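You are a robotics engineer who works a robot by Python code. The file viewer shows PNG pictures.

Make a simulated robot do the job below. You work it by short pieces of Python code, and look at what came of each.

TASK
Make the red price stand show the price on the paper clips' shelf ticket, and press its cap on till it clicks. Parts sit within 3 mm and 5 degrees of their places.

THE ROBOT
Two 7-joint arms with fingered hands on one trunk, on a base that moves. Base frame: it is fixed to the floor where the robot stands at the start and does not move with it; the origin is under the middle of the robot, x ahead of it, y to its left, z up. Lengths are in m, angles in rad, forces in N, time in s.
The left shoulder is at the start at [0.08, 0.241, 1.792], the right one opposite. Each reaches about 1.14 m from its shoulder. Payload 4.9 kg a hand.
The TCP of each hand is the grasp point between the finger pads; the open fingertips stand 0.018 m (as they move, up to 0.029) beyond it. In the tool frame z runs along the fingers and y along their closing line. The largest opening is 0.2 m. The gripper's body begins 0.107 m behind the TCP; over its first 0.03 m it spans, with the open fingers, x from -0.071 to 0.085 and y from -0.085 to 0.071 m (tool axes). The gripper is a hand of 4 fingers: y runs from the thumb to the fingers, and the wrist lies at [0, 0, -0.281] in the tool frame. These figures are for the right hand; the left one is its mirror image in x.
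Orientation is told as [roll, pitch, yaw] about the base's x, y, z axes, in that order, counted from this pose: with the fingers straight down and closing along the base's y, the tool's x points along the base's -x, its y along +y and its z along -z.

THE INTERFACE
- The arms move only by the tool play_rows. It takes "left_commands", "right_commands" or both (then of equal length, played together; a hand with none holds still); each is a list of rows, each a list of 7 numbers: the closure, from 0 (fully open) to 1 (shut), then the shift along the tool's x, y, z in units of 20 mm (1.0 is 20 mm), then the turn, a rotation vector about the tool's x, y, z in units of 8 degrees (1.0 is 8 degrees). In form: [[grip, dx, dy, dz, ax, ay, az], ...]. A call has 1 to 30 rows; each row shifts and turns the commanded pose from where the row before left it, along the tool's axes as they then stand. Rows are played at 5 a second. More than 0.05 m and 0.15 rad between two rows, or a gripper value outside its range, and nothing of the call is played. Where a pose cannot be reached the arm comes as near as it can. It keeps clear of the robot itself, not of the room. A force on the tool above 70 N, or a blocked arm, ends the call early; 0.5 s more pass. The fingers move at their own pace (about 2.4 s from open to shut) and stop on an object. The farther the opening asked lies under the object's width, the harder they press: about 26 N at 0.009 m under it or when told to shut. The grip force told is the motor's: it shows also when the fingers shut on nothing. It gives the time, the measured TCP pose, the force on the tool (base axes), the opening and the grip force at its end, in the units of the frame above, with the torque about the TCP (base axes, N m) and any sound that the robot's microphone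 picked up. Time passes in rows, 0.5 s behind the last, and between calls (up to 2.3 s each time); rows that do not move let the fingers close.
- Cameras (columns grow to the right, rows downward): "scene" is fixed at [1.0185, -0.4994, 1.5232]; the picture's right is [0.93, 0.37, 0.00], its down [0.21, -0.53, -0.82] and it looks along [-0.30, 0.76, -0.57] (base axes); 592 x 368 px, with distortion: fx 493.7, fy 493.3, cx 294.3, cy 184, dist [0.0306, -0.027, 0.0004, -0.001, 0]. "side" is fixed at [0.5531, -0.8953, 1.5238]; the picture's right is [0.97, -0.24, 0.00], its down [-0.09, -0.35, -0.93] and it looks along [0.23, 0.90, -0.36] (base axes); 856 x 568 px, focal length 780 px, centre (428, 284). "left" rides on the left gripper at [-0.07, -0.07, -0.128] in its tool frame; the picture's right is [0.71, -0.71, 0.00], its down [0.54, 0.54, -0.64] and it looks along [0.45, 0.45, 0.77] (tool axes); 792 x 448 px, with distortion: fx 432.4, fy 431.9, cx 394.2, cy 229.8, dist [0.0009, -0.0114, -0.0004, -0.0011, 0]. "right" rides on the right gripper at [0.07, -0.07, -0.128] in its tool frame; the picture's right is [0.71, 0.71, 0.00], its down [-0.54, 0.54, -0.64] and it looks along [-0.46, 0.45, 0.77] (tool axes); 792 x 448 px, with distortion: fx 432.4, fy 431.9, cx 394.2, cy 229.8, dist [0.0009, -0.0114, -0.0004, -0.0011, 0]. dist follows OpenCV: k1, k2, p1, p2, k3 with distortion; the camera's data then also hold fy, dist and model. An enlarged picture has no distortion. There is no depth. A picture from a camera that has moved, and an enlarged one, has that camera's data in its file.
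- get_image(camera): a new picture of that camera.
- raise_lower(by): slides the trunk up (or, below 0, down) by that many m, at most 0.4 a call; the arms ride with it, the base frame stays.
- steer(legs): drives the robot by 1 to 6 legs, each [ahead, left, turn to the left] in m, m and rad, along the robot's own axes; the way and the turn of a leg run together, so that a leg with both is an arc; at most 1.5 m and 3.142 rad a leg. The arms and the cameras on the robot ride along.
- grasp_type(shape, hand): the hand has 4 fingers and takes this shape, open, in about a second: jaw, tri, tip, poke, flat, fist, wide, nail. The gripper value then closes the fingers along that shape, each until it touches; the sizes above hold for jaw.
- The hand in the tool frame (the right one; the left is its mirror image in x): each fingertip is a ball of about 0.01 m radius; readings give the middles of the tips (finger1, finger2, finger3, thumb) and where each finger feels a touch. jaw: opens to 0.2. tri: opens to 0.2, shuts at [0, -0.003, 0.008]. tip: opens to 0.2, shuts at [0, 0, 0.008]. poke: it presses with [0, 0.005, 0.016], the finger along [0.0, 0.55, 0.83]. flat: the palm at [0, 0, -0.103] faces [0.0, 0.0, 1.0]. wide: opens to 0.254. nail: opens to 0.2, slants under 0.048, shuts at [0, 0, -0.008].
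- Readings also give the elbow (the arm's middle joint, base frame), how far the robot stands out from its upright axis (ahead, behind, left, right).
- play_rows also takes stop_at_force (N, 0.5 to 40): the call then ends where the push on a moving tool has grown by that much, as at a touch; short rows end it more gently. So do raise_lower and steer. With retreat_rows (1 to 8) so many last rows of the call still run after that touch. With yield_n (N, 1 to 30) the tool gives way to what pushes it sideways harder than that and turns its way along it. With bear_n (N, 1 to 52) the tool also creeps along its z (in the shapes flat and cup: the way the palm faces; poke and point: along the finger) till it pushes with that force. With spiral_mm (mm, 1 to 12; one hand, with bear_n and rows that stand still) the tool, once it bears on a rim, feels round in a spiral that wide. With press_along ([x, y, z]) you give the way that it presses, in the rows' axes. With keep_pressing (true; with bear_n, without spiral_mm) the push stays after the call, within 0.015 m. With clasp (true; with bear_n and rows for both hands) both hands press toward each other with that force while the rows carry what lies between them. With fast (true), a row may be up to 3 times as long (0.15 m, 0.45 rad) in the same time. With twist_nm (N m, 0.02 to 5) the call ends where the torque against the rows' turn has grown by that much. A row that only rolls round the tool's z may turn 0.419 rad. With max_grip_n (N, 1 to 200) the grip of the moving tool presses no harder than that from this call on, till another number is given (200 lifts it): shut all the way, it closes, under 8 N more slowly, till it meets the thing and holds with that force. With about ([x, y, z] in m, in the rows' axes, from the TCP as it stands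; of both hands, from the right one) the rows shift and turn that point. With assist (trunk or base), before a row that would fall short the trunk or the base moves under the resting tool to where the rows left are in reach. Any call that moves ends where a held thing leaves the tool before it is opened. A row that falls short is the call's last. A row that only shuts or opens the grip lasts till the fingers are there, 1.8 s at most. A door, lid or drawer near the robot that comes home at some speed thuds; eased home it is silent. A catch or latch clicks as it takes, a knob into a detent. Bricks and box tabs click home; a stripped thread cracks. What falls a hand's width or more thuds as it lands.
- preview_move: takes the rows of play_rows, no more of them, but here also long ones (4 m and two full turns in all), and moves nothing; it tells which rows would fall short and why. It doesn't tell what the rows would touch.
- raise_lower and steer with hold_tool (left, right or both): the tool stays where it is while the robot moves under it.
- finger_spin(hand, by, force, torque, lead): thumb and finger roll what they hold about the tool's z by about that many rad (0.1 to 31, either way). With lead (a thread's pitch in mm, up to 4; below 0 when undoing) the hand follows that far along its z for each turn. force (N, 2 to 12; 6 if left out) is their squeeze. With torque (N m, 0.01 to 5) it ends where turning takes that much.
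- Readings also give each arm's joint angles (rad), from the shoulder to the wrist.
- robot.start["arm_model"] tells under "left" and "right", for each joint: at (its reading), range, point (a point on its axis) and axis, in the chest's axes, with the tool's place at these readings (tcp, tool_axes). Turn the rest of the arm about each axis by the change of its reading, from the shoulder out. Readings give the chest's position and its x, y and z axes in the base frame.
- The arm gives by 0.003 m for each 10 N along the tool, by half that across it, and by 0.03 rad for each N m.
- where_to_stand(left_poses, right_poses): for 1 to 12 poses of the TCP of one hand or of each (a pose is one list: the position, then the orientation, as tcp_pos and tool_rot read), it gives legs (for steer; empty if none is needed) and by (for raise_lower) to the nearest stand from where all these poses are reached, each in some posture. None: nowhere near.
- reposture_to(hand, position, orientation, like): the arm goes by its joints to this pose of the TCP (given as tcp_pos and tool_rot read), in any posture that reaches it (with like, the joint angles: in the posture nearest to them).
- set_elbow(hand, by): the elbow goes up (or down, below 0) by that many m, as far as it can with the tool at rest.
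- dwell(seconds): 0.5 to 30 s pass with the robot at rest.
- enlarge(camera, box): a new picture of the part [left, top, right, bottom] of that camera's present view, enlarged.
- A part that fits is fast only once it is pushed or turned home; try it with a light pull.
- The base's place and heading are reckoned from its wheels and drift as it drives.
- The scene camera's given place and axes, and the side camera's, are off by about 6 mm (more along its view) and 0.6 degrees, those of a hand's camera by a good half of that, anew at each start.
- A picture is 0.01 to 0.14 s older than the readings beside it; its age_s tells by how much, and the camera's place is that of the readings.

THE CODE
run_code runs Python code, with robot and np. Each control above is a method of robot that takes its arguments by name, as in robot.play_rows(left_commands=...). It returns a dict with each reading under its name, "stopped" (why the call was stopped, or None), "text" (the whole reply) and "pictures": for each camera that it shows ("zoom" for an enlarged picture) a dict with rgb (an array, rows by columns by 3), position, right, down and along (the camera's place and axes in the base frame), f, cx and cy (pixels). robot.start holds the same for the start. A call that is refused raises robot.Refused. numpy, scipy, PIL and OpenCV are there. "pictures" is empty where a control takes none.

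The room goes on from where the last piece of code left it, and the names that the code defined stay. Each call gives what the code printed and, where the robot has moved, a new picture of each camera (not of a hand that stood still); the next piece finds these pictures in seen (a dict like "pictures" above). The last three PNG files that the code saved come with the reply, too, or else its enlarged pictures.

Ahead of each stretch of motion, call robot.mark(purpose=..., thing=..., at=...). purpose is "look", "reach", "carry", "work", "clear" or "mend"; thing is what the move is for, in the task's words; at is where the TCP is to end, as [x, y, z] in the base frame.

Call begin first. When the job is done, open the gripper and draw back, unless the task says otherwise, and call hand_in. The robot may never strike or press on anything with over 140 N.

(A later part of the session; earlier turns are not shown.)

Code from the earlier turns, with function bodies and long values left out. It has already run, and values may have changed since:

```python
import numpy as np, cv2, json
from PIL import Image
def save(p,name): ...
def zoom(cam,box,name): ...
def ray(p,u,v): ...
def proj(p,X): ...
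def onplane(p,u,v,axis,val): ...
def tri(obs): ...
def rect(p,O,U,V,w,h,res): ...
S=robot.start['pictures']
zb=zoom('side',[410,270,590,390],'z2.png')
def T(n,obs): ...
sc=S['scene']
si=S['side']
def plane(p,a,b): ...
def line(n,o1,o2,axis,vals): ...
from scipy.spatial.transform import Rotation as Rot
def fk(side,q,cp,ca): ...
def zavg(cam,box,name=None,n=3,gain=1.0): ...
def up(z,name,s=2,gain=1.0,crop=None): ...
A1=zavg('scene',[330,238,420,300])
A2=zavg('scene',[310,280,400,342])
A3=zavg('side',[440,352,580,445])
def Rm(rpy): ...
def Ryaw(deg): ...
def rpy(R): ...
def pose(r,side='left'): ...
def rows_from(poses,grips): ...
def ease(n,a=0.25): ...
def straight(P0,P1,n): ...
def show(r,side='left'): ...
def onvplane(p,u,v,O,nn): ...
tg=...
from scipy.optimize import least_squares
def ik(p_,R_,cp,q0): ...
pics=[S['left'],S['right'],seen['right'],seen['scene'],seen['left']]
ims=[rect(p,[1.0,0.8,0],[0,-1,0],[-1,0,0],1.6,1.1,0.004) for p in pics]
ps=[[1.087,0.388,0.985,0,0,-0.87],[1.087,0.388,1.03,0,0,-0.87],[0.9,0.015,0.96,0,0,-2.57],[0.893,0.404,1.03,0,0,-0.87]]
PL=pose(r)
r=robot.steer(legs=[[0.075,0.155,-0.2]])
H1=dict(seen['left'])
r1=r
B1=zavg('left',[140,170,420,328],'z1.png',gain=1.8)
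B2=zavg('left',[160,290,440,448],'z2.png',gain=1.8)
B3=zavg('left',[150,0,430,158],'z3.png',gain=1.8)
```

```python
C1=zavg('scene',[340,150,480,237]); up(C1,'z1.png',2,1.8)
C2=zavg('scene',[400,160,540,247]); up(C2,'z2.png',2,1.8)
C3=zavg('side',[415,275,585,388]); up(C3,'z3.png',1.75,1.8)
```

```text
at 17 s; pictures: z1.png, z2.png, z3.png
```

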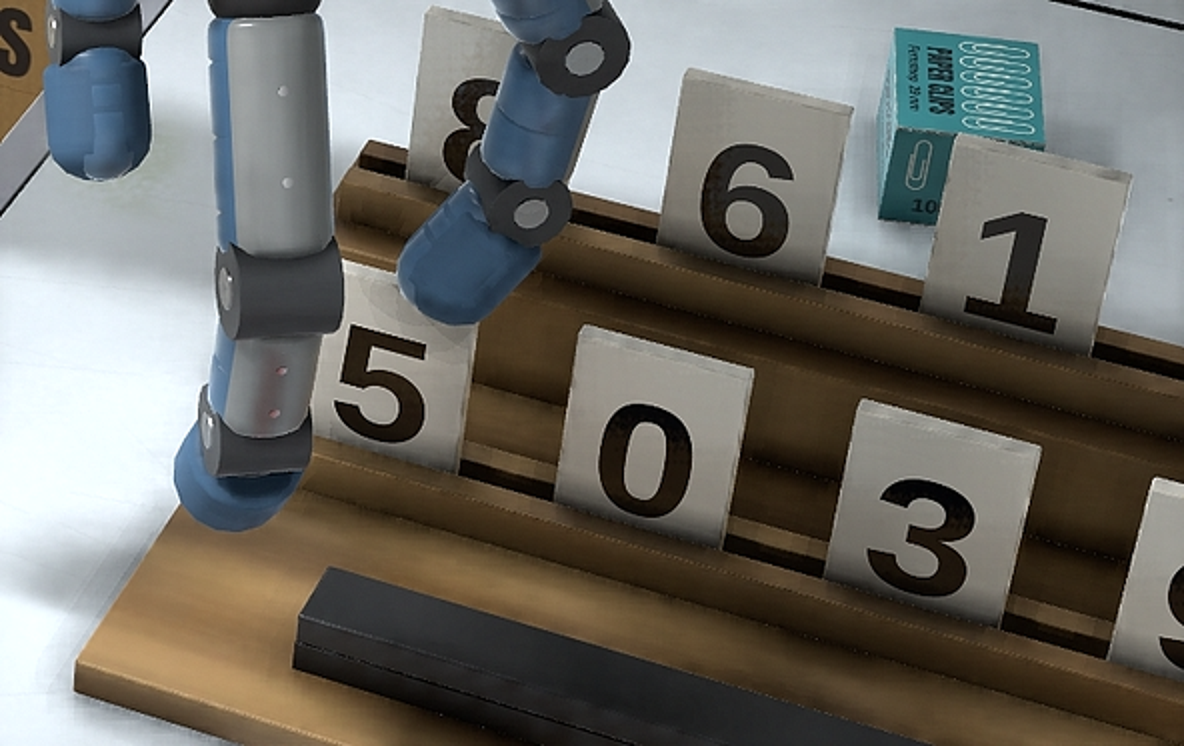

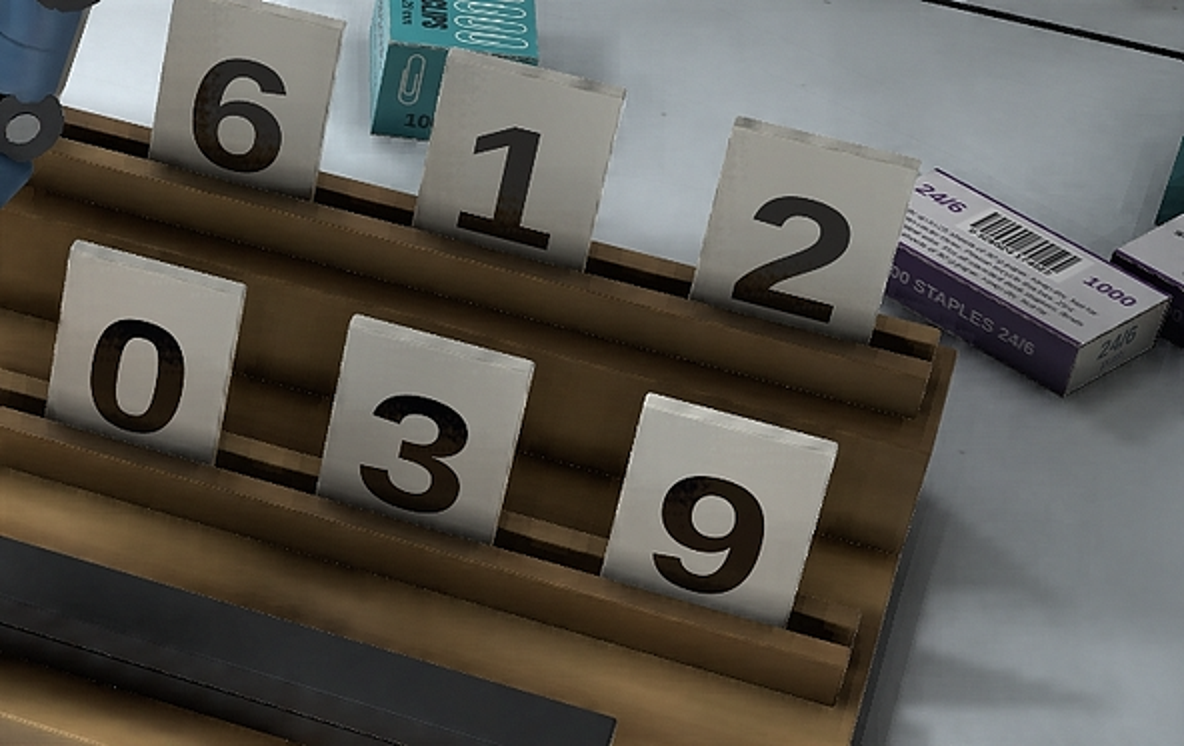

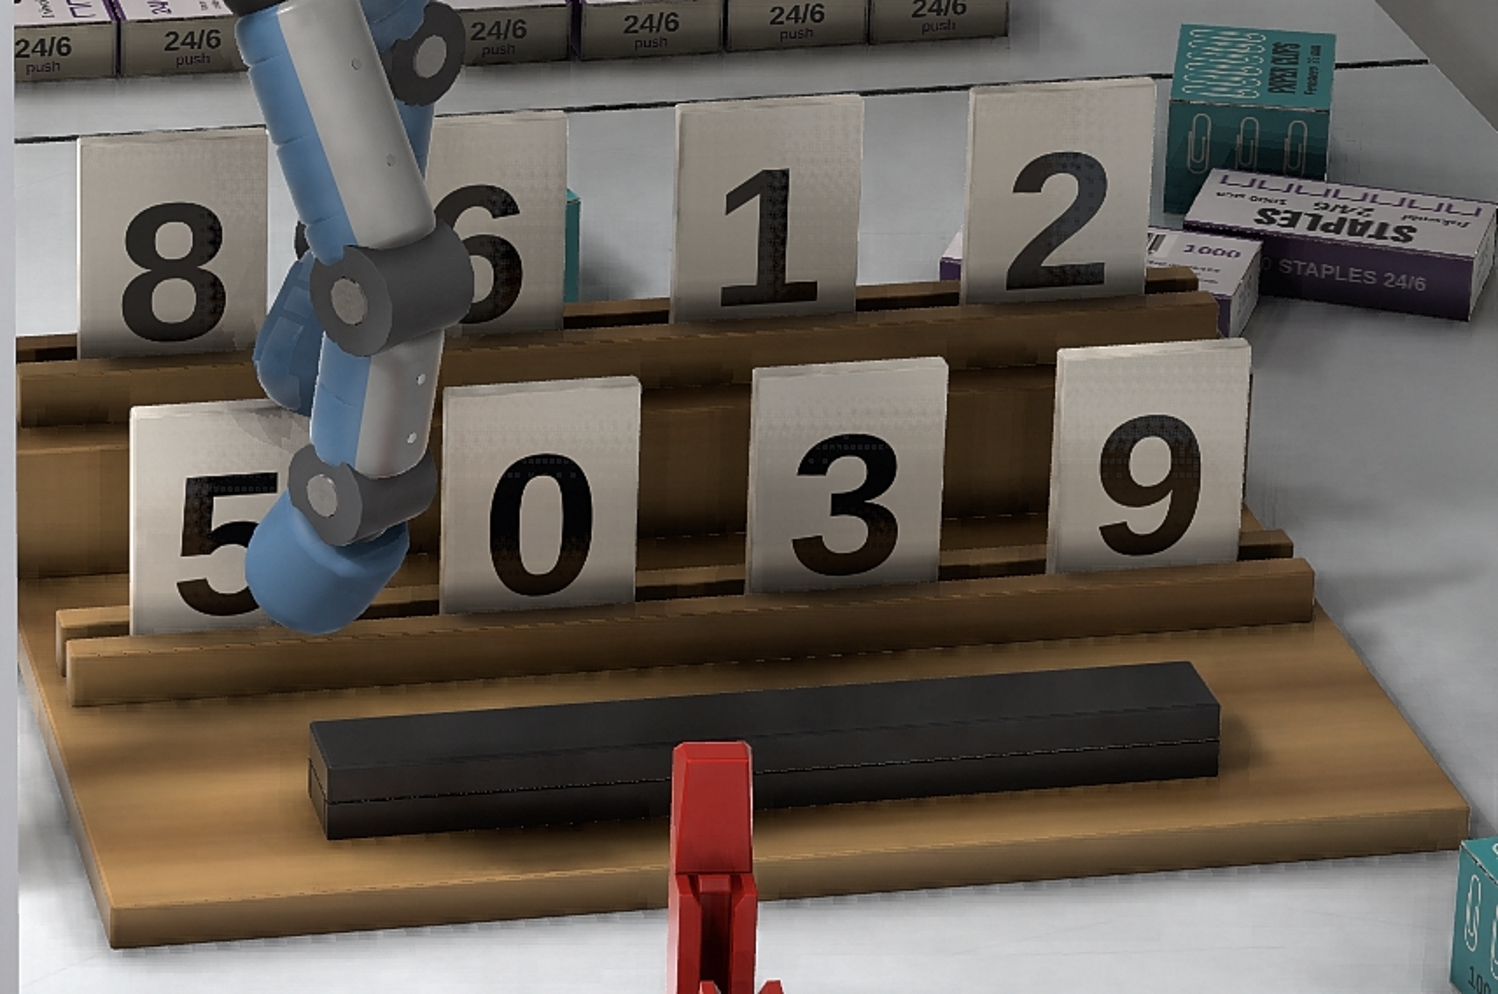

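```python
B4=zavg('left',[500,0,792,165],n=1); up(B4,'z1.png',1.5,1.8)
B5=zavg('left',[400,260,732,448],n=1); up(B5,'z2.png',1.5,1.8)
B6=zavg('left',[0,0,292,165],n=1); up(B6,'z3.png',1.5,1.8)
print({k:v for k,v in B4.items() if k!='rgb'})
print({k:v for k,v in H1.items() if k!='rgb'})
```

```text
{'position': array([0.813 , 0.1811, 1.1208]), 'right': array([-0.9598,  0.2809, -0.0001]), 'down': array([0.2147, 0.7334, 0.6449]), 'along': array([ 0.1812,  0.619 , -0.7642]), 'f': 1145.2, 'cx': -280.6, 'cy': 618.8, 'age_s': 0.127}
{'position': array([0.813 , 0.1811, 1.1208]), 'right': array([-0.9598,  0.2809, -0.0001]), 'down': array([0.2147, 0.7334, 0.6449]), 'along': array([ 0.1812,  0.619 , -0.7642]), 'f': 432.4, 'cx': 394.2, 'cy': 229.8, 'fy': 431.9, 'dist': array([ 0.0009, -0.0114, -0.0004, -0.0011,  0.    ]), 'model': 'radial', 'age_s': 0.127}
at 17 s; pictures: z1.png, z2.png, z3.png
```

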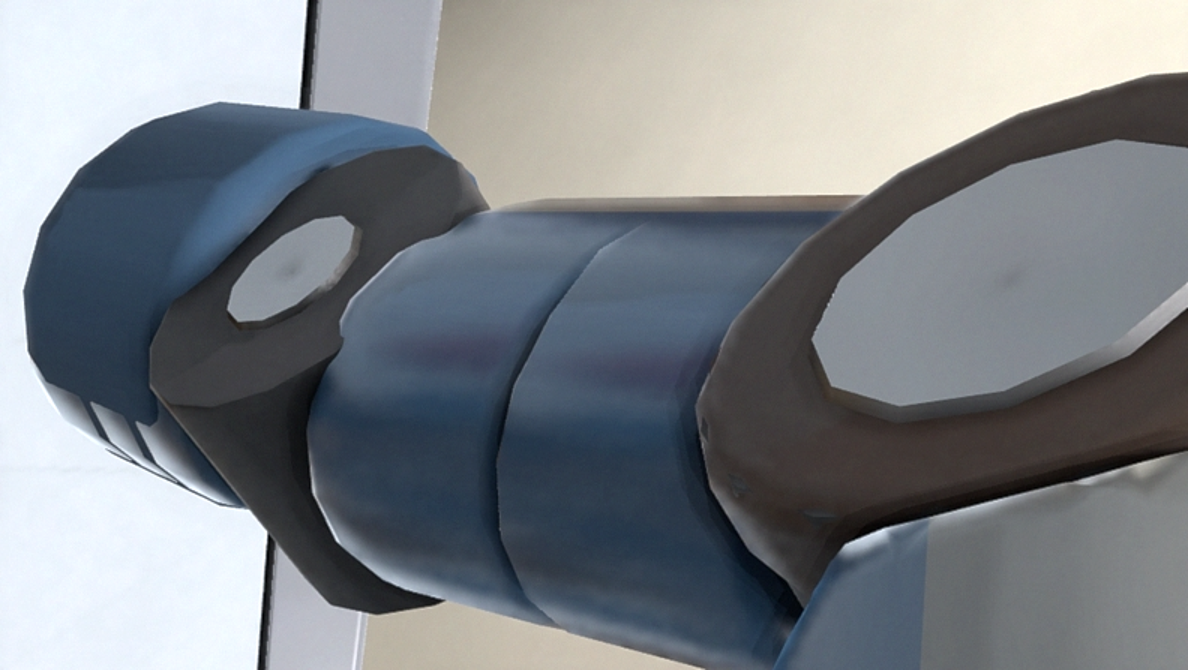

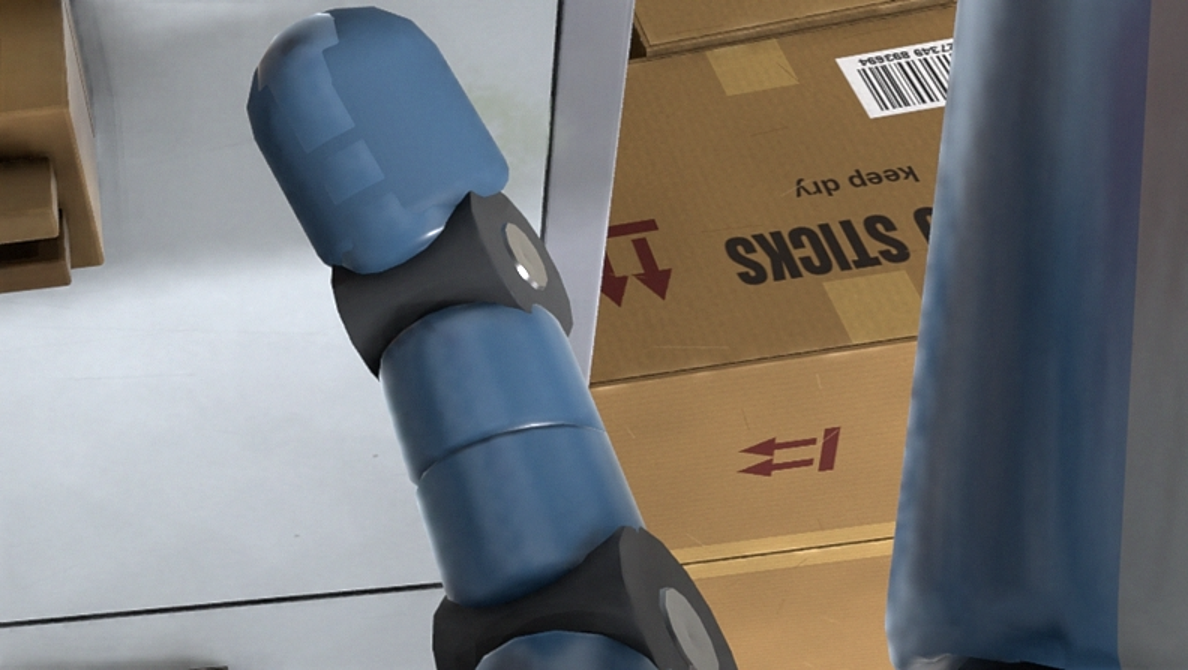

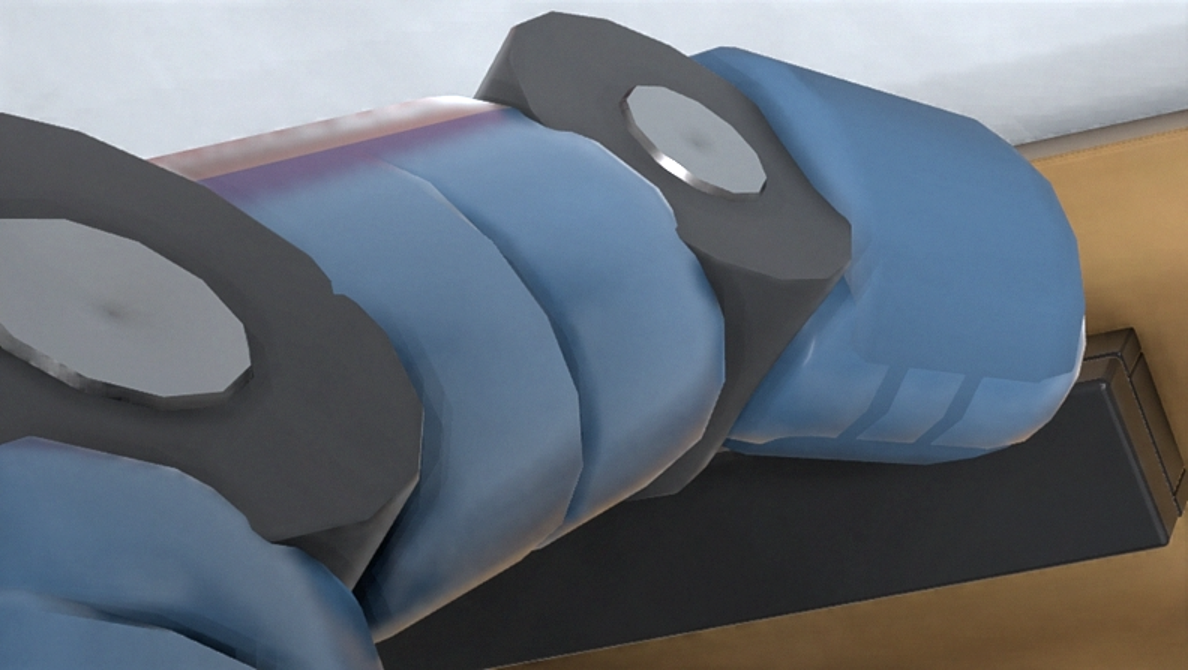

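```python
OBS=[]  # (camname, pic, point, u, v, sigma_px)
def add(cam,pic,s,d,off=(0,0),sig=2.5):
    for k,(u,v) in d.items():
        OBS.append((cam,pic,k,(u+0.5)/s-0.5+off[0],(v+0.5)/s-0.5+off[1],sig/s))
add('left',B1,1.5,{'d5TR':(714,369),'d5TL':(866,348),'t0BL':(416,526),'t0BR':(103,569),'t5BL':(958,452),'railL':(1060,40)},sig=3)
add('left',B2,1.5,{'t8BL':(994,514),'t8BR':(690,545),'t6BL':(500,564),'t1BL':(40,609),'d1L':(83,299),'bxNL':(608,489),'bxFL':(739,598),'bxFR':(590,634),'bxNLb':(629,356),'F2d':(291,185),'F2m':(97,625)},sig=3)
add('left',B3,1.5,{'bdT':(905,66),'bdB':(908,44),'cFLt':(517,397),'cBLt':(582,568),'cFLb':(547,337),'F1d':(88,143)},sig=3)
add('left',B6,1.5,{'F1d':(697,140),'F1m':(113,313)},sig=4)
add('left',B5,1.5,{'F3d':(526,255),'F3m':(692,632)},sig=4)
add('scene',C1,2,{'d5TL':(348,326),'d5TR':(428,349),'t0BL':(582,324),'t0BR':(753,368),'t8BL':(428,6),'t6BL':(688,68),'t1BL':(958,135),'t1BR':(1132,172),'d1L':(963,311),'d1R':(1054,335),'bdT':(77,659),'bdB':(75,691),'cFLt':(299,617),'cBLt':(328,567),'cFLb':(293,668),'bxNL':(896,127),'bxFL':(895,28),'bxFR':(1038,41),'bxNLb':(879,219),'F2m':(587,59),'F2d':(531,213),'F1m':(227,290),'F1d':(208,428)},sig=2)
add('scene',C2,2,{'t0BL':(75,239),'t0BR':(246,283),'t1BL':(451,48),'t1BR':(626,88),'t2BL':(737,116),'t2BR':(921,158),'d2L':(732,296),'d2R':(831,323),'d1L':(456,225),'d1R':(547,250),'cBRt':(616,717),'t9BL':(647,393),'t9BR':(838,441)},sig=2)
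add('side',C3,1.75,{'d5TL':(183,477),'t0BL':(444,388),'t0BR':(638,376),'t5BL':(131,406),'t8BL':(78,138),'t1BL':(676,104),'t1BR':(860,94),'t2BL':(970,87),'t2BR':(1152,77),'d2L':(1004,292),'d2R':(1104,285),'d1L':(720,308),'d1R':(817,302),'bdT':(110,908),'bdB':(112,949),'cFLt':(327,769),'cBLt':(310,722),'cFLb':(328,840),'cBRt':(1190,661),'railL':(73,707),'t9BL':(1058,348),'t9BR':(1247,338),'F1m':(347,299),'F1d':(322,495),'F2m':(428,56)},sig=2)
add('scene',A1,2,{'p2FNt':(455,430),'p2FFt':(543,320),'p2BNt':(545,472),'p2BFt':(634,360),'p2FNb':(434,627),'p1FNt':(647,187),'p1BNt':(735,227),'p1FNb':(629,382),'sbFL':(533,218),'sbFR':(955,402)},sig=2.5)
add('scene',A2,2,{'p3FNt':(513,157),'p3FFt':(581,76),'p3BFt':(672,115),'p4TL':(372,235),'p4TR':(451,271)},sig=2.5)
add('side',A3,2,{'p2FNt':(389,525),'p2FFt':(367,422),'p2BNt':(502,523),'p2BFt':(477,421),'p2FNb':(381,793),'p1FNt':(337,306),'p1BNt':(446,302),'p1FNb':(331,561),'sbFL':(102,481),'sbFR':(620,470),'p3FNt':(439,733),'p3FFt':(420,655),'p3BFt':(537,654),'p4TL':(503,733),'p4TR':(598,731)},off=(150,0),sig=2.5)
CAMS=['left','scene','side']
def corr(pic,c):
    Rc=np.array([pic['right'],pic['down'],pic['along']]).T
    U_,_,Vt=np.linalg.svd(Rc);Rc=U_@Vt
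    R2=Rc@Rot.from_rotvec(c[3:]).as_matrix()
    q=dict(pic);q['position']=np.array(pic['position'])+Rc@c[:3];q['right'],q['down'],q['along']=R2.T
    return q
PT1=pose(r1); FD={'1':np.array([-1.,0,0]),'2':np.array([0,1.,0]),'3':np.array([1.,0,0])}
PTS={}; CC={c:np.zeros(6) for c in CAMS}; DISC=np.array([0.085,0.011,-0.015,0.09,0.012,-0.045])
def discpt(k,D,campos):
    e=FD[k[1]]; t=np.cross([0,0,1],e); rr,s,z=D[:3] if k[2]=='d' else D[3:]
    c=PT1[0]+PT1[1]@(e*rr+[0,0,z]); tw=PT1[1]@t
    return c+tw*s*np.sign(tw@(campos-c))
VERT=[('bdT','bdB'),('cFLt','cFLb'),('p2FNt','p2FNb'),('p1FNt','p1FNb')]
LEVEL=[('t0BL','t0BR','t5BL','t9BL','t9BR'),('t8BL','t8BR','t6BL','t1BL','t1BR','t2BL','t2BR'),('cFLt','cBLt','cBRt'),('p2FNt','p2FFt','p2BNt','p2BFt','p1FNt','p1BNt','p3FNt','p3FFt','p3BFt')]
def BA(verbose=True):
    global DISC
    names=sorted({o[2] for o in OBS if o[2][0]!='F'})
    for k in names:
        if k not in PTS:
            ob=[(corr(o[1],CC[o[0]]),o[3],o[4]) for o in OBS if o[2]==k]
            PTS[k]=tri(ob)[0] if len(ob)>1 else onplane(*ob[0],2,0.97)
    pics={}
    for o in OBS: pics.setdefault(id(o[1]),(o[0],o[1],[]))[2].append(o)
    hp=sorted({tuple(np.round(p['position'],4)) for c,p,_ in pics.values() if c=='left'})
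    def unpack(x):
        cc={c:x[6*i:6*i+6] for i,c in enumerate(CAMS)}; D=x[18:24]
        P={k:x[24+3*i:27+3*i] for i,k in enumerate(names)}; j=24+3*len(names)
        return cc,D,P,{h:x[j+6*i:j+6*i+6] for i,h in enumerate(hp)}
    def f(x,info=False):
        cc,D,P,HP=unpack(x); res=[]; inf=[]
        for c,pic,obs in pics.values():
            q0=corr(pic,cc[c]); q=corr(pic,cc[c]+HP[tuple(np.round(pic['position'],4))]) if c=='left' else q0
            X=np.array([discpt(o[2],D,q['position']) if o[2][0]=='F' else P[o[2]] for o in obs])
            e=(proj(q,X)-np.array([[o[3],o[4]] for o in obs]))/np.array([o[5] for o in obs])[:,None]
            res.append(e.ravel()); inf+=[(c,o[2],ee) for o,ee in zip(obs,e)]
        if info: return inf
        res.append(cc['left']/np.array([.003,.003,.003,.005,.005,.005]))
        for c in ['scene','side']: res.append(cc[c]/np.array([.008,.008,.01,.01,.01,.01]))
        for h in hp: res.append(HP[h]/np.array([.0003]*3+[.0012]*3))
        for a,b in VERT: res.append((P[a]-P[b])[:2]/0.0004)
        for g in LEVEL:
            z=np.array([P[k][2] for k in g]); res.append((z-z.mean())/0.0003)
        return np.concatenate(res)
    x0=np.r_[np.concatenate([CC[c] for c in CAMS]),DISC,np.concatenate([PTS[k] for k in names]),np.zeros(6*len(hp))]
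    s=least_squares(f,x0,loss='soft_l1',f_scale=2,x_scale=0.001,max_nfev=40)
    cc,DISC,P,HP=unpack(s.x); CC.update(cc); PTS.update(P)
    cov=np.linalg.pinv(s.jac.T@s.jac); sd=np.sqrt(np.diag(cov))
    print('cost',s.cost,'n',len(s.fun)-len(s.x))
    for i,c in enumerate(CAMS): print(c,CC[c],'sd',sd[6*i:6*i+6])
    print('disc',DISC)
    if verbose:
        for i,k in enumerate(names): print(k,PTS[k],sd[24+3*i:27+3*i])
    print([(c,k,np.round(e,1).tolist()) for c,k,e in f(s.x,True) if np.abs(e).max()>2.5])
BA()
```

```text
cost 28.745840758095987 n 130
left [ 0.001   0.0028  0.0046 -0.0049  0.0024  0.0009] sd [0.0006 0.0023 0.0027 0.0028 0.0031 0.0021]
scene [ 0.0035 -0.008  -0.0057  0.007  -0.0051  0.0015] sd [0.003  0.0036 0.0059 0.0029 0.0031 0.0023]
side [ 0.0004 -0.0004 -0.0011  0.008   0.0032  0.0008] sd [0.0031 0.004  0.0082 0.0024 0.0024 0.0021]
disc [ 0.0809  0.0105 -0.0206  0.0879  0.011  -0.0609]
bdB [0.8399 0.2311 0.9089] [0.0004 0.0005 0.0039]
bdT [0.8397 0.2311 0.9178] [0.0004 0.0005 0.0039]
bxFL [0.9763 0.5513 0.9385] [0.0013 0.0033 0.0041]
bxFR [1.0136 0.5569 0.9393] [0.0015 0.0031 0.0041]
bxNL [0.9837 0.4991 0.9387] [0.0013 0.0026 0.0041]
bxNLb [0.984  0.4993 0.9094] [0.0013 0.0027 0.0042]
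cBLt [0.8888 0.2663 0.9341] [0.0005 0.0005 0.0038]
cBRt [1.0661 0.2498 0.934 ] [0.0015 0.0011 0.0039]
cFLb [0.8868 0.2461 0.9186] [0.0005 0.0005 0.0039]
cFLt [0.8868 0.2462 0.9339] [0.0004 0.0005 0.0038]
d1L [1.0114 0.3796 0.9638] [0.0012 0.0012 0.0038]
d1R [1.0326 0.3784 0.9631] [0.0014 0.0017 0.0039]
d2L [1.0745 0.3767 0.9619] [0.0017 0.002  0.0039]
d2R [1.0963 0.3736 0.9624] [0.0018 0.002  0.0039]
d5TL [0.8774 0.3196 0.9645] [0.0004 0.0009 0.0038]
d5TR [0.8967 0.3195 0.9626] [0.0006 0.0009 0.0039]
p1BNt [0.9335 0.133  0.9577] [0.0008 0.0013 0.0037]
p1FNb [0.9205 0.1365 0.92  ] [0.0007 0.0013 0.0039]
p1FNt [0.9201 0.1364 0.9575] [0.0007 0.0012 0.0037]
p2BFt [0.9268 0.1018 0.9576] [0.0008 0.0015 0.0037]
p2BNt [0.921  0.0765 0.9576] [0.0008 0.0016 0.0037]
p2FFt [0.9133 0.1048 0.9577] [0.0007 0.0014 0.0037]
p2FNb [0.9076 0.0796 0.92  ] [0.0007 0.0015 0.0039]
p2FNt [0.9076 0.0796 0.9576] [0.0007 0.0015 0.0037]
p3BFt [0.9141 0.045  0.9577] [0.0008 0.0017 0.0037]
p3FFt [0.9007 0.0479 0.9576] [0.0007 0.0017 0.0037]
p3FNt [0.8968 0.0305 0.9576] [0.0008 0.0018 0.0037]
p4TL [ 0.8896 -0.0094  0.9808] [0.0008 0.0021 0.0037]
p4TR [ 0.9003 -0.0113  0.9807] [0.0009 0.0022 0.0037]
railL [0.8529 0.3143 0.9191] [0.0004 0.0009 0.004 ]
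sbFL [0.8988 0.1663 0.9189] [0.0006 0.0013 0.0039]
sbFR [0.9655 0.1504 0.9198] [0.001  0.0014 0.0039]
t0BL [0.9312 0.3192 0.9787] [0.0007 0.0007 0.0037]
t0BR [0.9706 0.3158 0.9786] [0.0009 0.0007 0.0037]
t1BL [1.0019 0.3844 1.0089] [0.0011 0.0011 0.0037]
t1BR [1.0413 0.3811 1.009 ] [0.0014 0.0013 0.0037]
t2BL [1.0656 0.3787 1.0089] [0.0016 0.0014 0.0037]
t2BR [1.1052 0.3752 1.009 ] [0.0018 0.0015 0.0037]
t5BL [0.8676 0.3254 0.9787] [0.0004 0.0008 0.0038]
t6BL [0.9384 0.3906 1.009 ] [0.0008 0.0012 0.0037]
t8BL [0.8743 0.3961 1.009 ] [0.0005 0.0014 0.0037]
t8BR [0.9132 0.3931 1.009 ] [0.0008 0.0015 0.0037]
t9BL [1.0585 0.307  0.9787] [0.0015 0.0011 0.0038]
t9BR [1.0982 0.3035 0.9787] [0.0017 0.0012 0.0038]
[('left', 'F2m', [-0.5, 3.2])]
at 17 s; pictures: none, as the robot has not moved
```

```python
def cs(p): return corr(p,CC['scene'])
def cd(p): return corr(p,CC['side'])
def cl(p): return corr(p,CC['left'])
print('tile5 BL before', proj(cd(zb),PTS['t5BL']), 'tile0 BL',proj(cd(zb),PTS['t0BL']))
U1=zavg('scene',[200,0,400,125],n=1); up(U1,'z1.png',2,1.3)
U2=zavg('side',[400,90,600,222],n=1); up(U2,'z2.png',1.5,1.5)
# before / after of tile 5 in the side camera
a=rect(cd(zb),[0.855,0.322,0.995],[1,-0.09,0],[0,0,-1],0.07,0.075,0.00015)
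b=rect(cd(C3),[0.855,0.322,0.995],[1,-0.09,0],[0,0,-1],0.07,0.075,0.00015)
Image.fromarray(np.clip(np.hstack([a,b,a//2+b//2])*1.6,0,255).astype(np.uint8)).save('z3.png')
line('upper beam bottom',(cd(si),(416,133),(775,124)),(cs(sc),(210,28),(592,93)),0,[0.78,1.0,1.2])
line('upper beam top',(cd(si),(416,108),(778,99)),(cs(sc),(210,0),(592,52)),0,[0.78,1.0,1.2])
line('rail far top',(cd(si),(417,438),(740,410)),(cs(sc),(236,291),(407,368)),0,[0.78,1.0,1.2])
line('rail near bottom',(cd(si),(417,463),(738,433)),(cs(sc),(226,314),(345,368)),0,[0.78,1.0,1.2])
```

```text
tile5 BL before [[ 94.6671 242.2133]] tile0 BL [[263.2291 231.9735]]
upper beam bottom [array([ 0.78  , -0.0597,  1.3768]), array([ 1.    , -0.0829,  1.3769]), array([ 1.2  , -0.104,  1.377])]
upper beam top [array([ 0.78  , -0.0531,  1.4031]), array([ 1.    , -0.0739,  1.4037]), array([ 1.2   , -0.0928,  1.4043])]
rail far top [array([ 0.78 , -0.061,  0.99 ]), array([ 1.    , -0.1005,  1.0024]), array([ 1.2   , -0.1364,  1.0137])]
rail near bottom [array([ 0.78  , -0.0921,  0.9736]), array([ 1.    , -0.1234,  0.9819]), array([ 1.2   , -0.1518,  0.9895])]
at 17 s; pictures: z1.png, z2.png, z3.png
```

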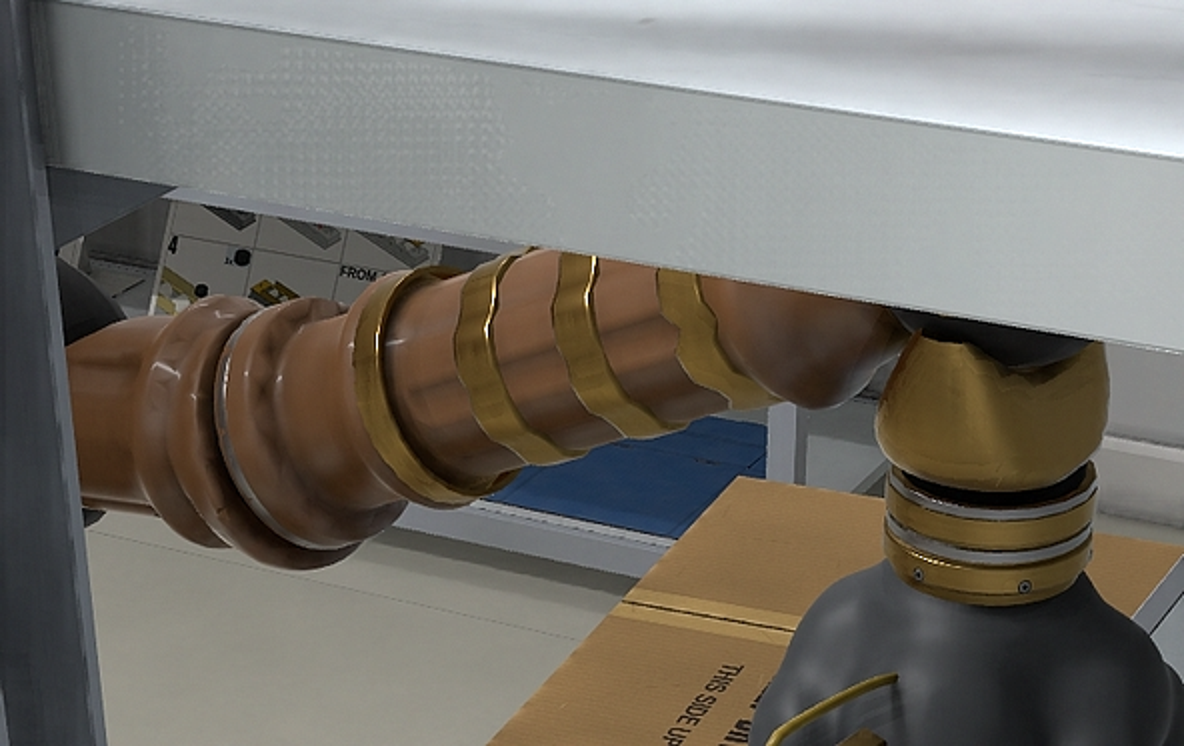

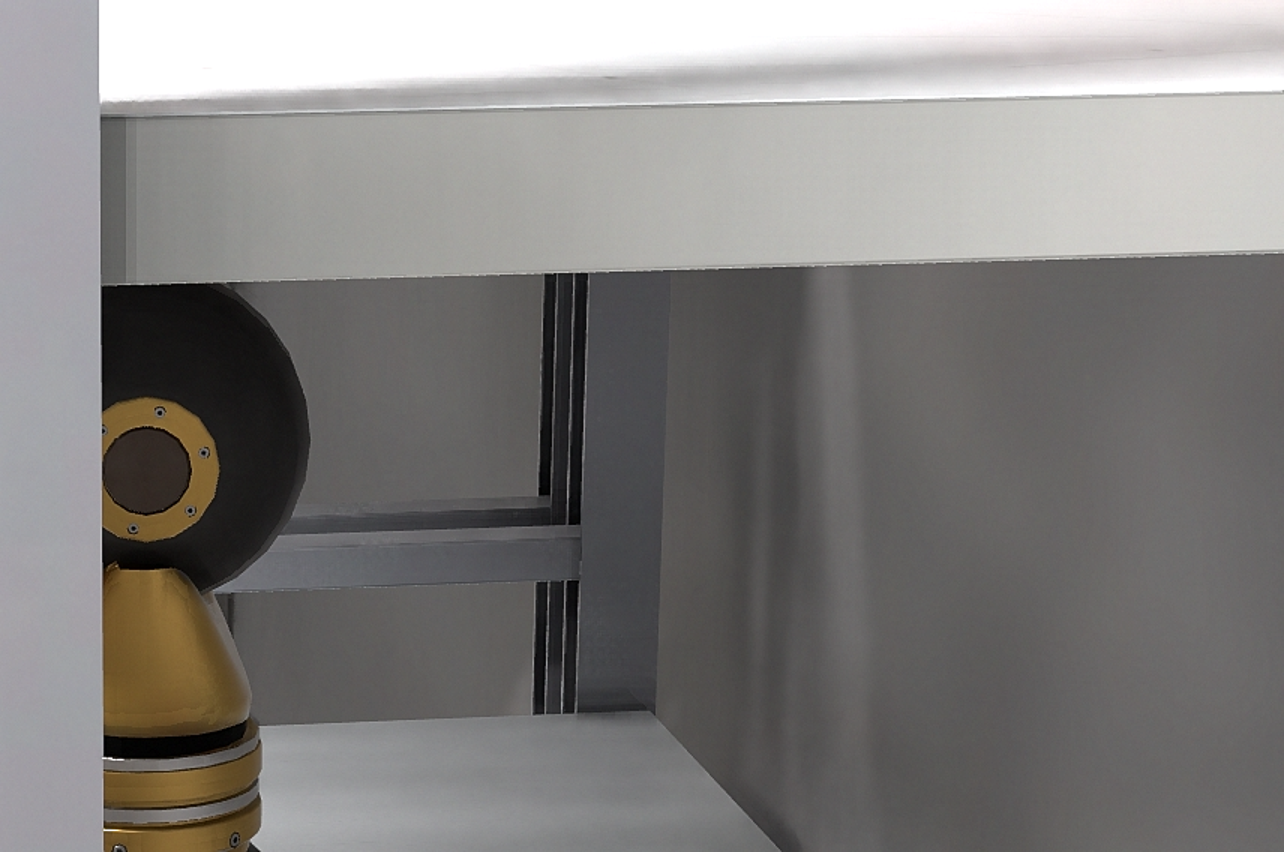

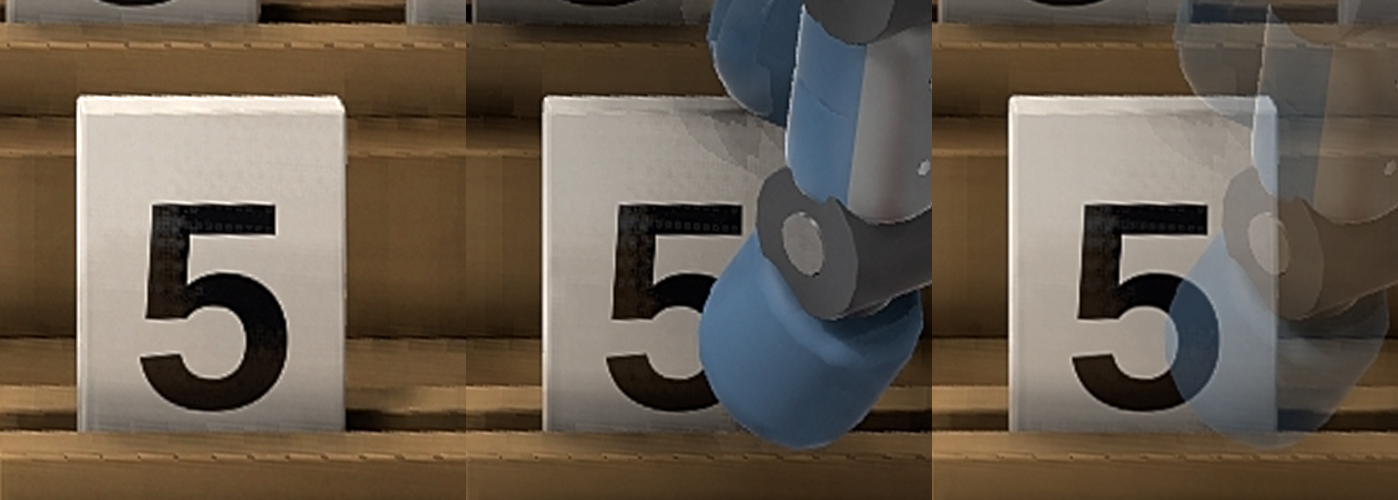

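```python
from scipy.interpolate import PchipInterpolator
from scipy.ndimage import gaussian_filter1d
def curve(way,n,a=0.25,smooth=0.04,rotw=0.12):
    # way: list of (pos,R); smooth path through the points, eased in and out
    P=np.array([w[0] for w in way]); Rs=[w[1] for w in way]
    rv=[np.zeros(3)]
    for R_ in Rs[1:]: rv.append(Rot.from_matrix(R_@Rs[0].T).as_rotvec())
    rv=np.array(rv)
    d=np.r_[0,np.cumsum(np.sqrt(np.sum(np.diff(P,axis=0)**2,1)+rotw**2*np.sum(np.diff(rv,axis=0)**2,1)))]
    f=PchipInterpolator(d/d[-1],np.c_[P,rv])
    return [(v[:3],Rot.from_rotvec(v[3:]).as_matrix()@Rs[0]) for v in f(ease(n,a))]
def check(rows):
    A=np.array(rows); return np.linalg.norm(A[:,1:4],axis=1).max()*0.02, np.linalg.norm(A[:,4:],axis=1).max()*np.radians(8)
YR=-50.2
PL=pose(r)
way=[PL,(np.array([0.855,0.268,1.012]),Ryaw(-60)),(np.array([0.97,0.278,1.02]),Ryaw(-55)),(np.array([1.08,0.32,1.032]),Ryaw(YR))]
n=14
ps=curve(way,n); rows=rows_from(ps,[0.55]*n)
print(check(rows)); print(np.array([p[0] for p in ps]))
pv=robot.preview_move(left_commands=rows)['text']; print(pv)
if pv.startswith('every'):
    robot.mark(purpose='reach',thing='digit tile 2',at=[1.08,0.32,1.032])
    r=robot.play_rows(left_commands=rows); show(r)
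```

```text
(np.float64(0.02714572756555783), np.float64(0.019104160234923145))
[[0.8417 0.2769 0.9928]
 [0.8433 0.2753 0.9961]
 [0.8485 0.2705 1.006 ]
 [0.8595 0.268  1.0129]
 [0.8803 0.2689 1.0155]
 [0.9054 0.2708 1.0169]
 [0.9324 0.2734 1.018 ]
 [0.9588 0.2765 1.0192]
 [0.9827 0.2803 1.0211]
 [1.0059 0.2865 1.0234]
 [1.0289 0.295  1.0258]
 [1.0514 0.3052 1.0284]
 [1.0674 0.3132 1.0304]
 [1.0769 0.3183 1.0316]
 [1.08   0.32   1.032 ]]
every row is in reach
left fingertips at the last pose, as now bent (base frame): [[1.12, 0.269, 1.024], [1.129, 0.361, 1.024], [1.037, 0.369, 1.024], [1.029, 0.278, 1.024]]
stopped stopped in row 11 (left hand): the arm was blocked; the commanded pose is now the measured one t 24.5
  tcp_pos [1.015, 0.2876, 1.0217]
  tool_rot [-0.006, 0.011, -0.927]
  contact_force [-0.5, -0.2, 0.3]
  moment [0.02, 0.0, -0.01]
  grip_width 0.0882
  gripper_force 0.1
  fingertips [[-0.0532, -0.0009, 0.0082], [0.0001, 0.0544, 0.0082], [0.0538, 0.0, 0.0075], [-0.0003, -0.0538, 0.008]]
  joint angles [-0.621, 0.904, 1.333, 1.374, -0.88, -1.637, 0.194]
  elbow [0.6274, 0.1347, 1.3073]
  chest [0.2328, 0.1473, 1.5757] base [0.2298, 0.1486, -0.197]
  > stops so far: 2
  > stopped in row 11 (left hand): the arm was blocked; the commanded pose is now the measured one
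at 25 s; pictures: scene, left, side
```

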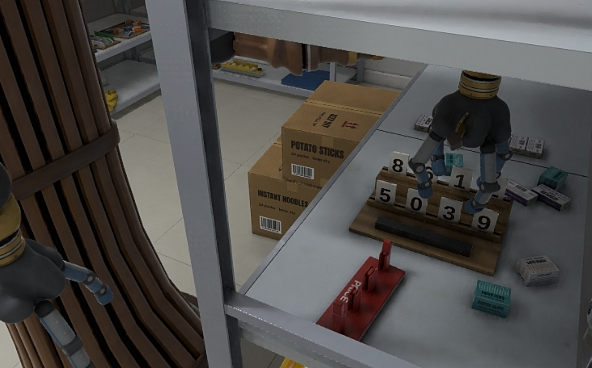

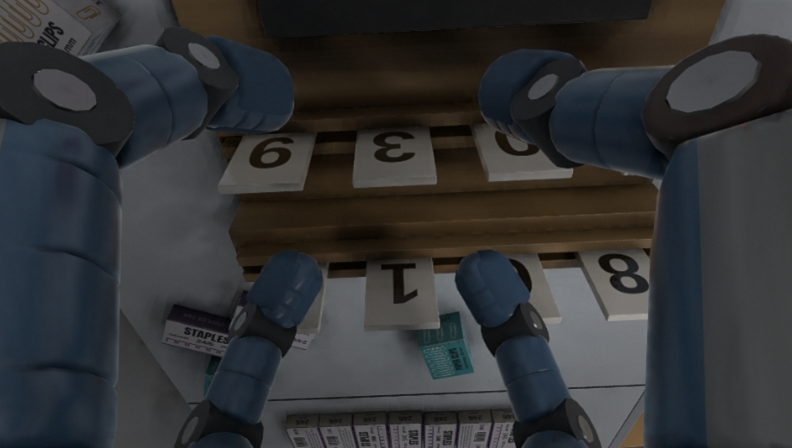

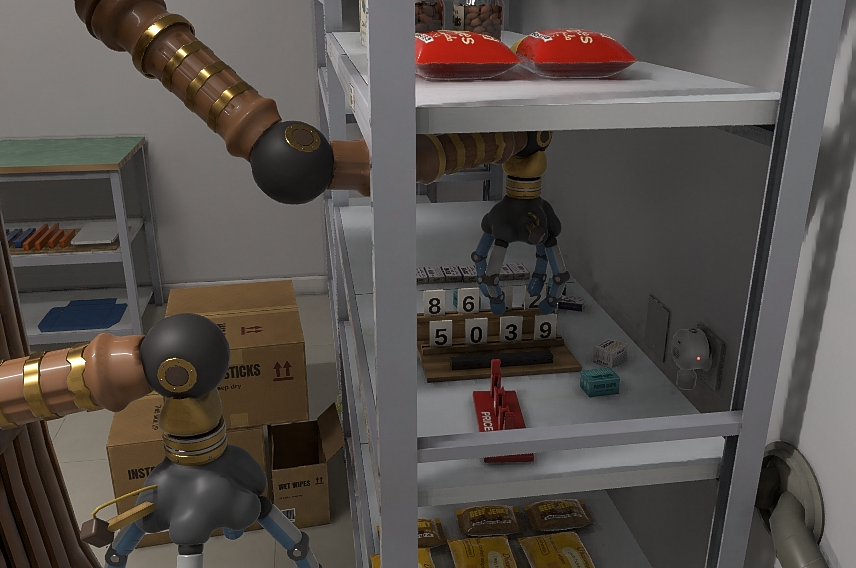

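```python
robot.mark(purpose='mend',thing='left elbow, clear of the upper shelf',at=[1.015,0.288,1.022])
r=robot.set_elbow(hand='left',by=-0.10); show(r); print(r['text'].split('\n')[-3:])
```

```text
stopped None t 27.1
  tcp_pos [1.0151, 0.2876, 1.0205]
  tool_rot [-0.006, 0.013, -0.924]
  contact_force [-0.9, 0.8, 0.2]
  moment [-0.03, 0.01, 0.0]
  grip_width 0.0882
  gripper_force 0.1
  fingertips [[-0.0532, -0.0009, 0.0082], [0.0001, 0.0544, 0.0082], [0.0538, 0.0, 0.0075], [-0.0003, -0.0538, 0.008]]
  joint angles [-0.031, 0.532, 0.159, 1.374, -0.091, -1.909, 0.709]
  elbow [0.6124, 0.3184, 1.2098]
  chest [0.2336, 0.1483, 1.5749] base [0.2297, 0.1486, -0.197]
  > stops so far: 2
['chest position: [0.2336, 0.1483, 1.5749]', 'chest axes: [[0.9805, -0.1965, -0.0028], [0.1965, 0.9805, -0.0001], [0.0028, -0.0004, 1.0]]', 'stops so far: 2']
at 27 s; pictures: scene, side
```

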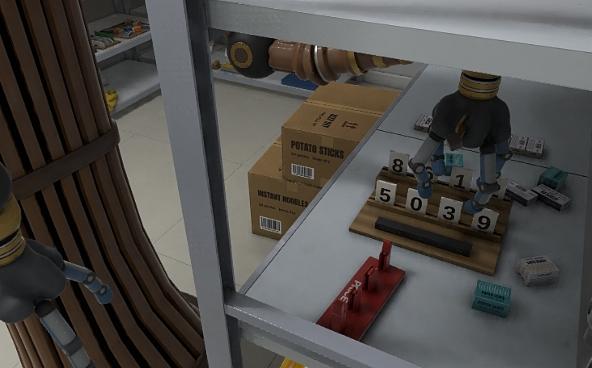

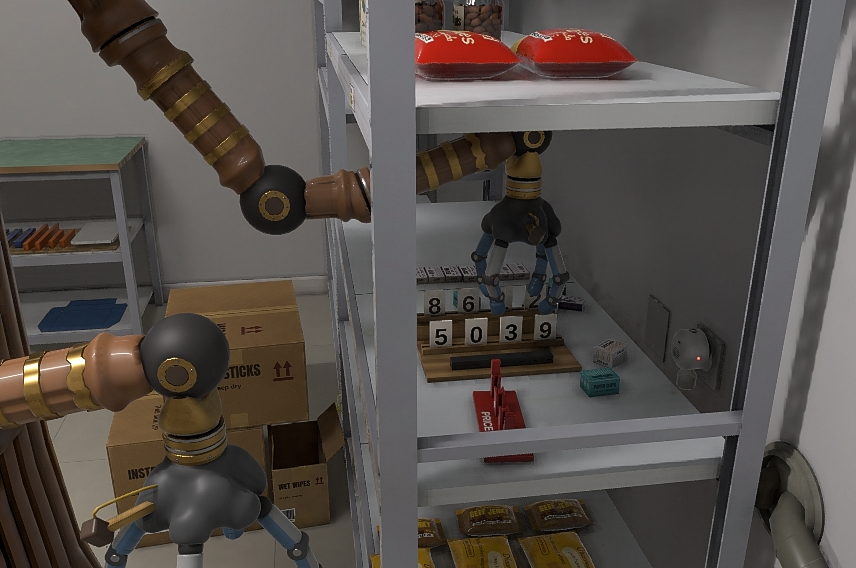

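```python
r2=r
D1=zavg('left',[200,90,590,210],n=1); up(D1,'z1.png',1.75,2.2)
D2=zavg('left',[290,240,670,400],n=1); up(D2,'z2.png',1.75,2.2)
D3=zavg('left',[240,0,680,100],n=1); up(D3,'z3.png',1.75,3.5)
for D_,ks in [(D1,['t9BL','t9BR','t0BL','t0BR']),(D2,['t1BL','t1BR','t2BL','t8BR','t8BL','t6BL','d1L','d1R','bxNL','bxFL','bxFR']),(D3,['cBLt','cBRt'])]:
    print({k:np.round(proj(cl(D_),PTS[k])[0]*1.75).tolist() for k in ks})
```

```text
{'t9BL': [355.0, 536.0], 't9BR': [61.0, 551.0], 't0BL': [1315.0, 493.0], 't0BR': [1015.0, 509.0]}
{'t1BL': [533.0, 423.0], 't1BR': [262.0, 436.0], 't2BL': [96.0, 442.0], 't8BR': [1149.0, 400.0], 't8BL': [1424.0, 387.0], 't6BL': [974.0, 407.0], 'd1L': [449.0, 187.0], 'd1R': [322.0, 192.0], 'bxNL': [624.0, 464.0], 'bxFL': [661.0, 584.0], 'bxFR': [513.0, 612.0]}
{'cBLt': [1275.0, 76.0], 'cBRt': [78.0, 140.0]}
at 27 s; pictures: z1.png, z2.png, z3.png
```

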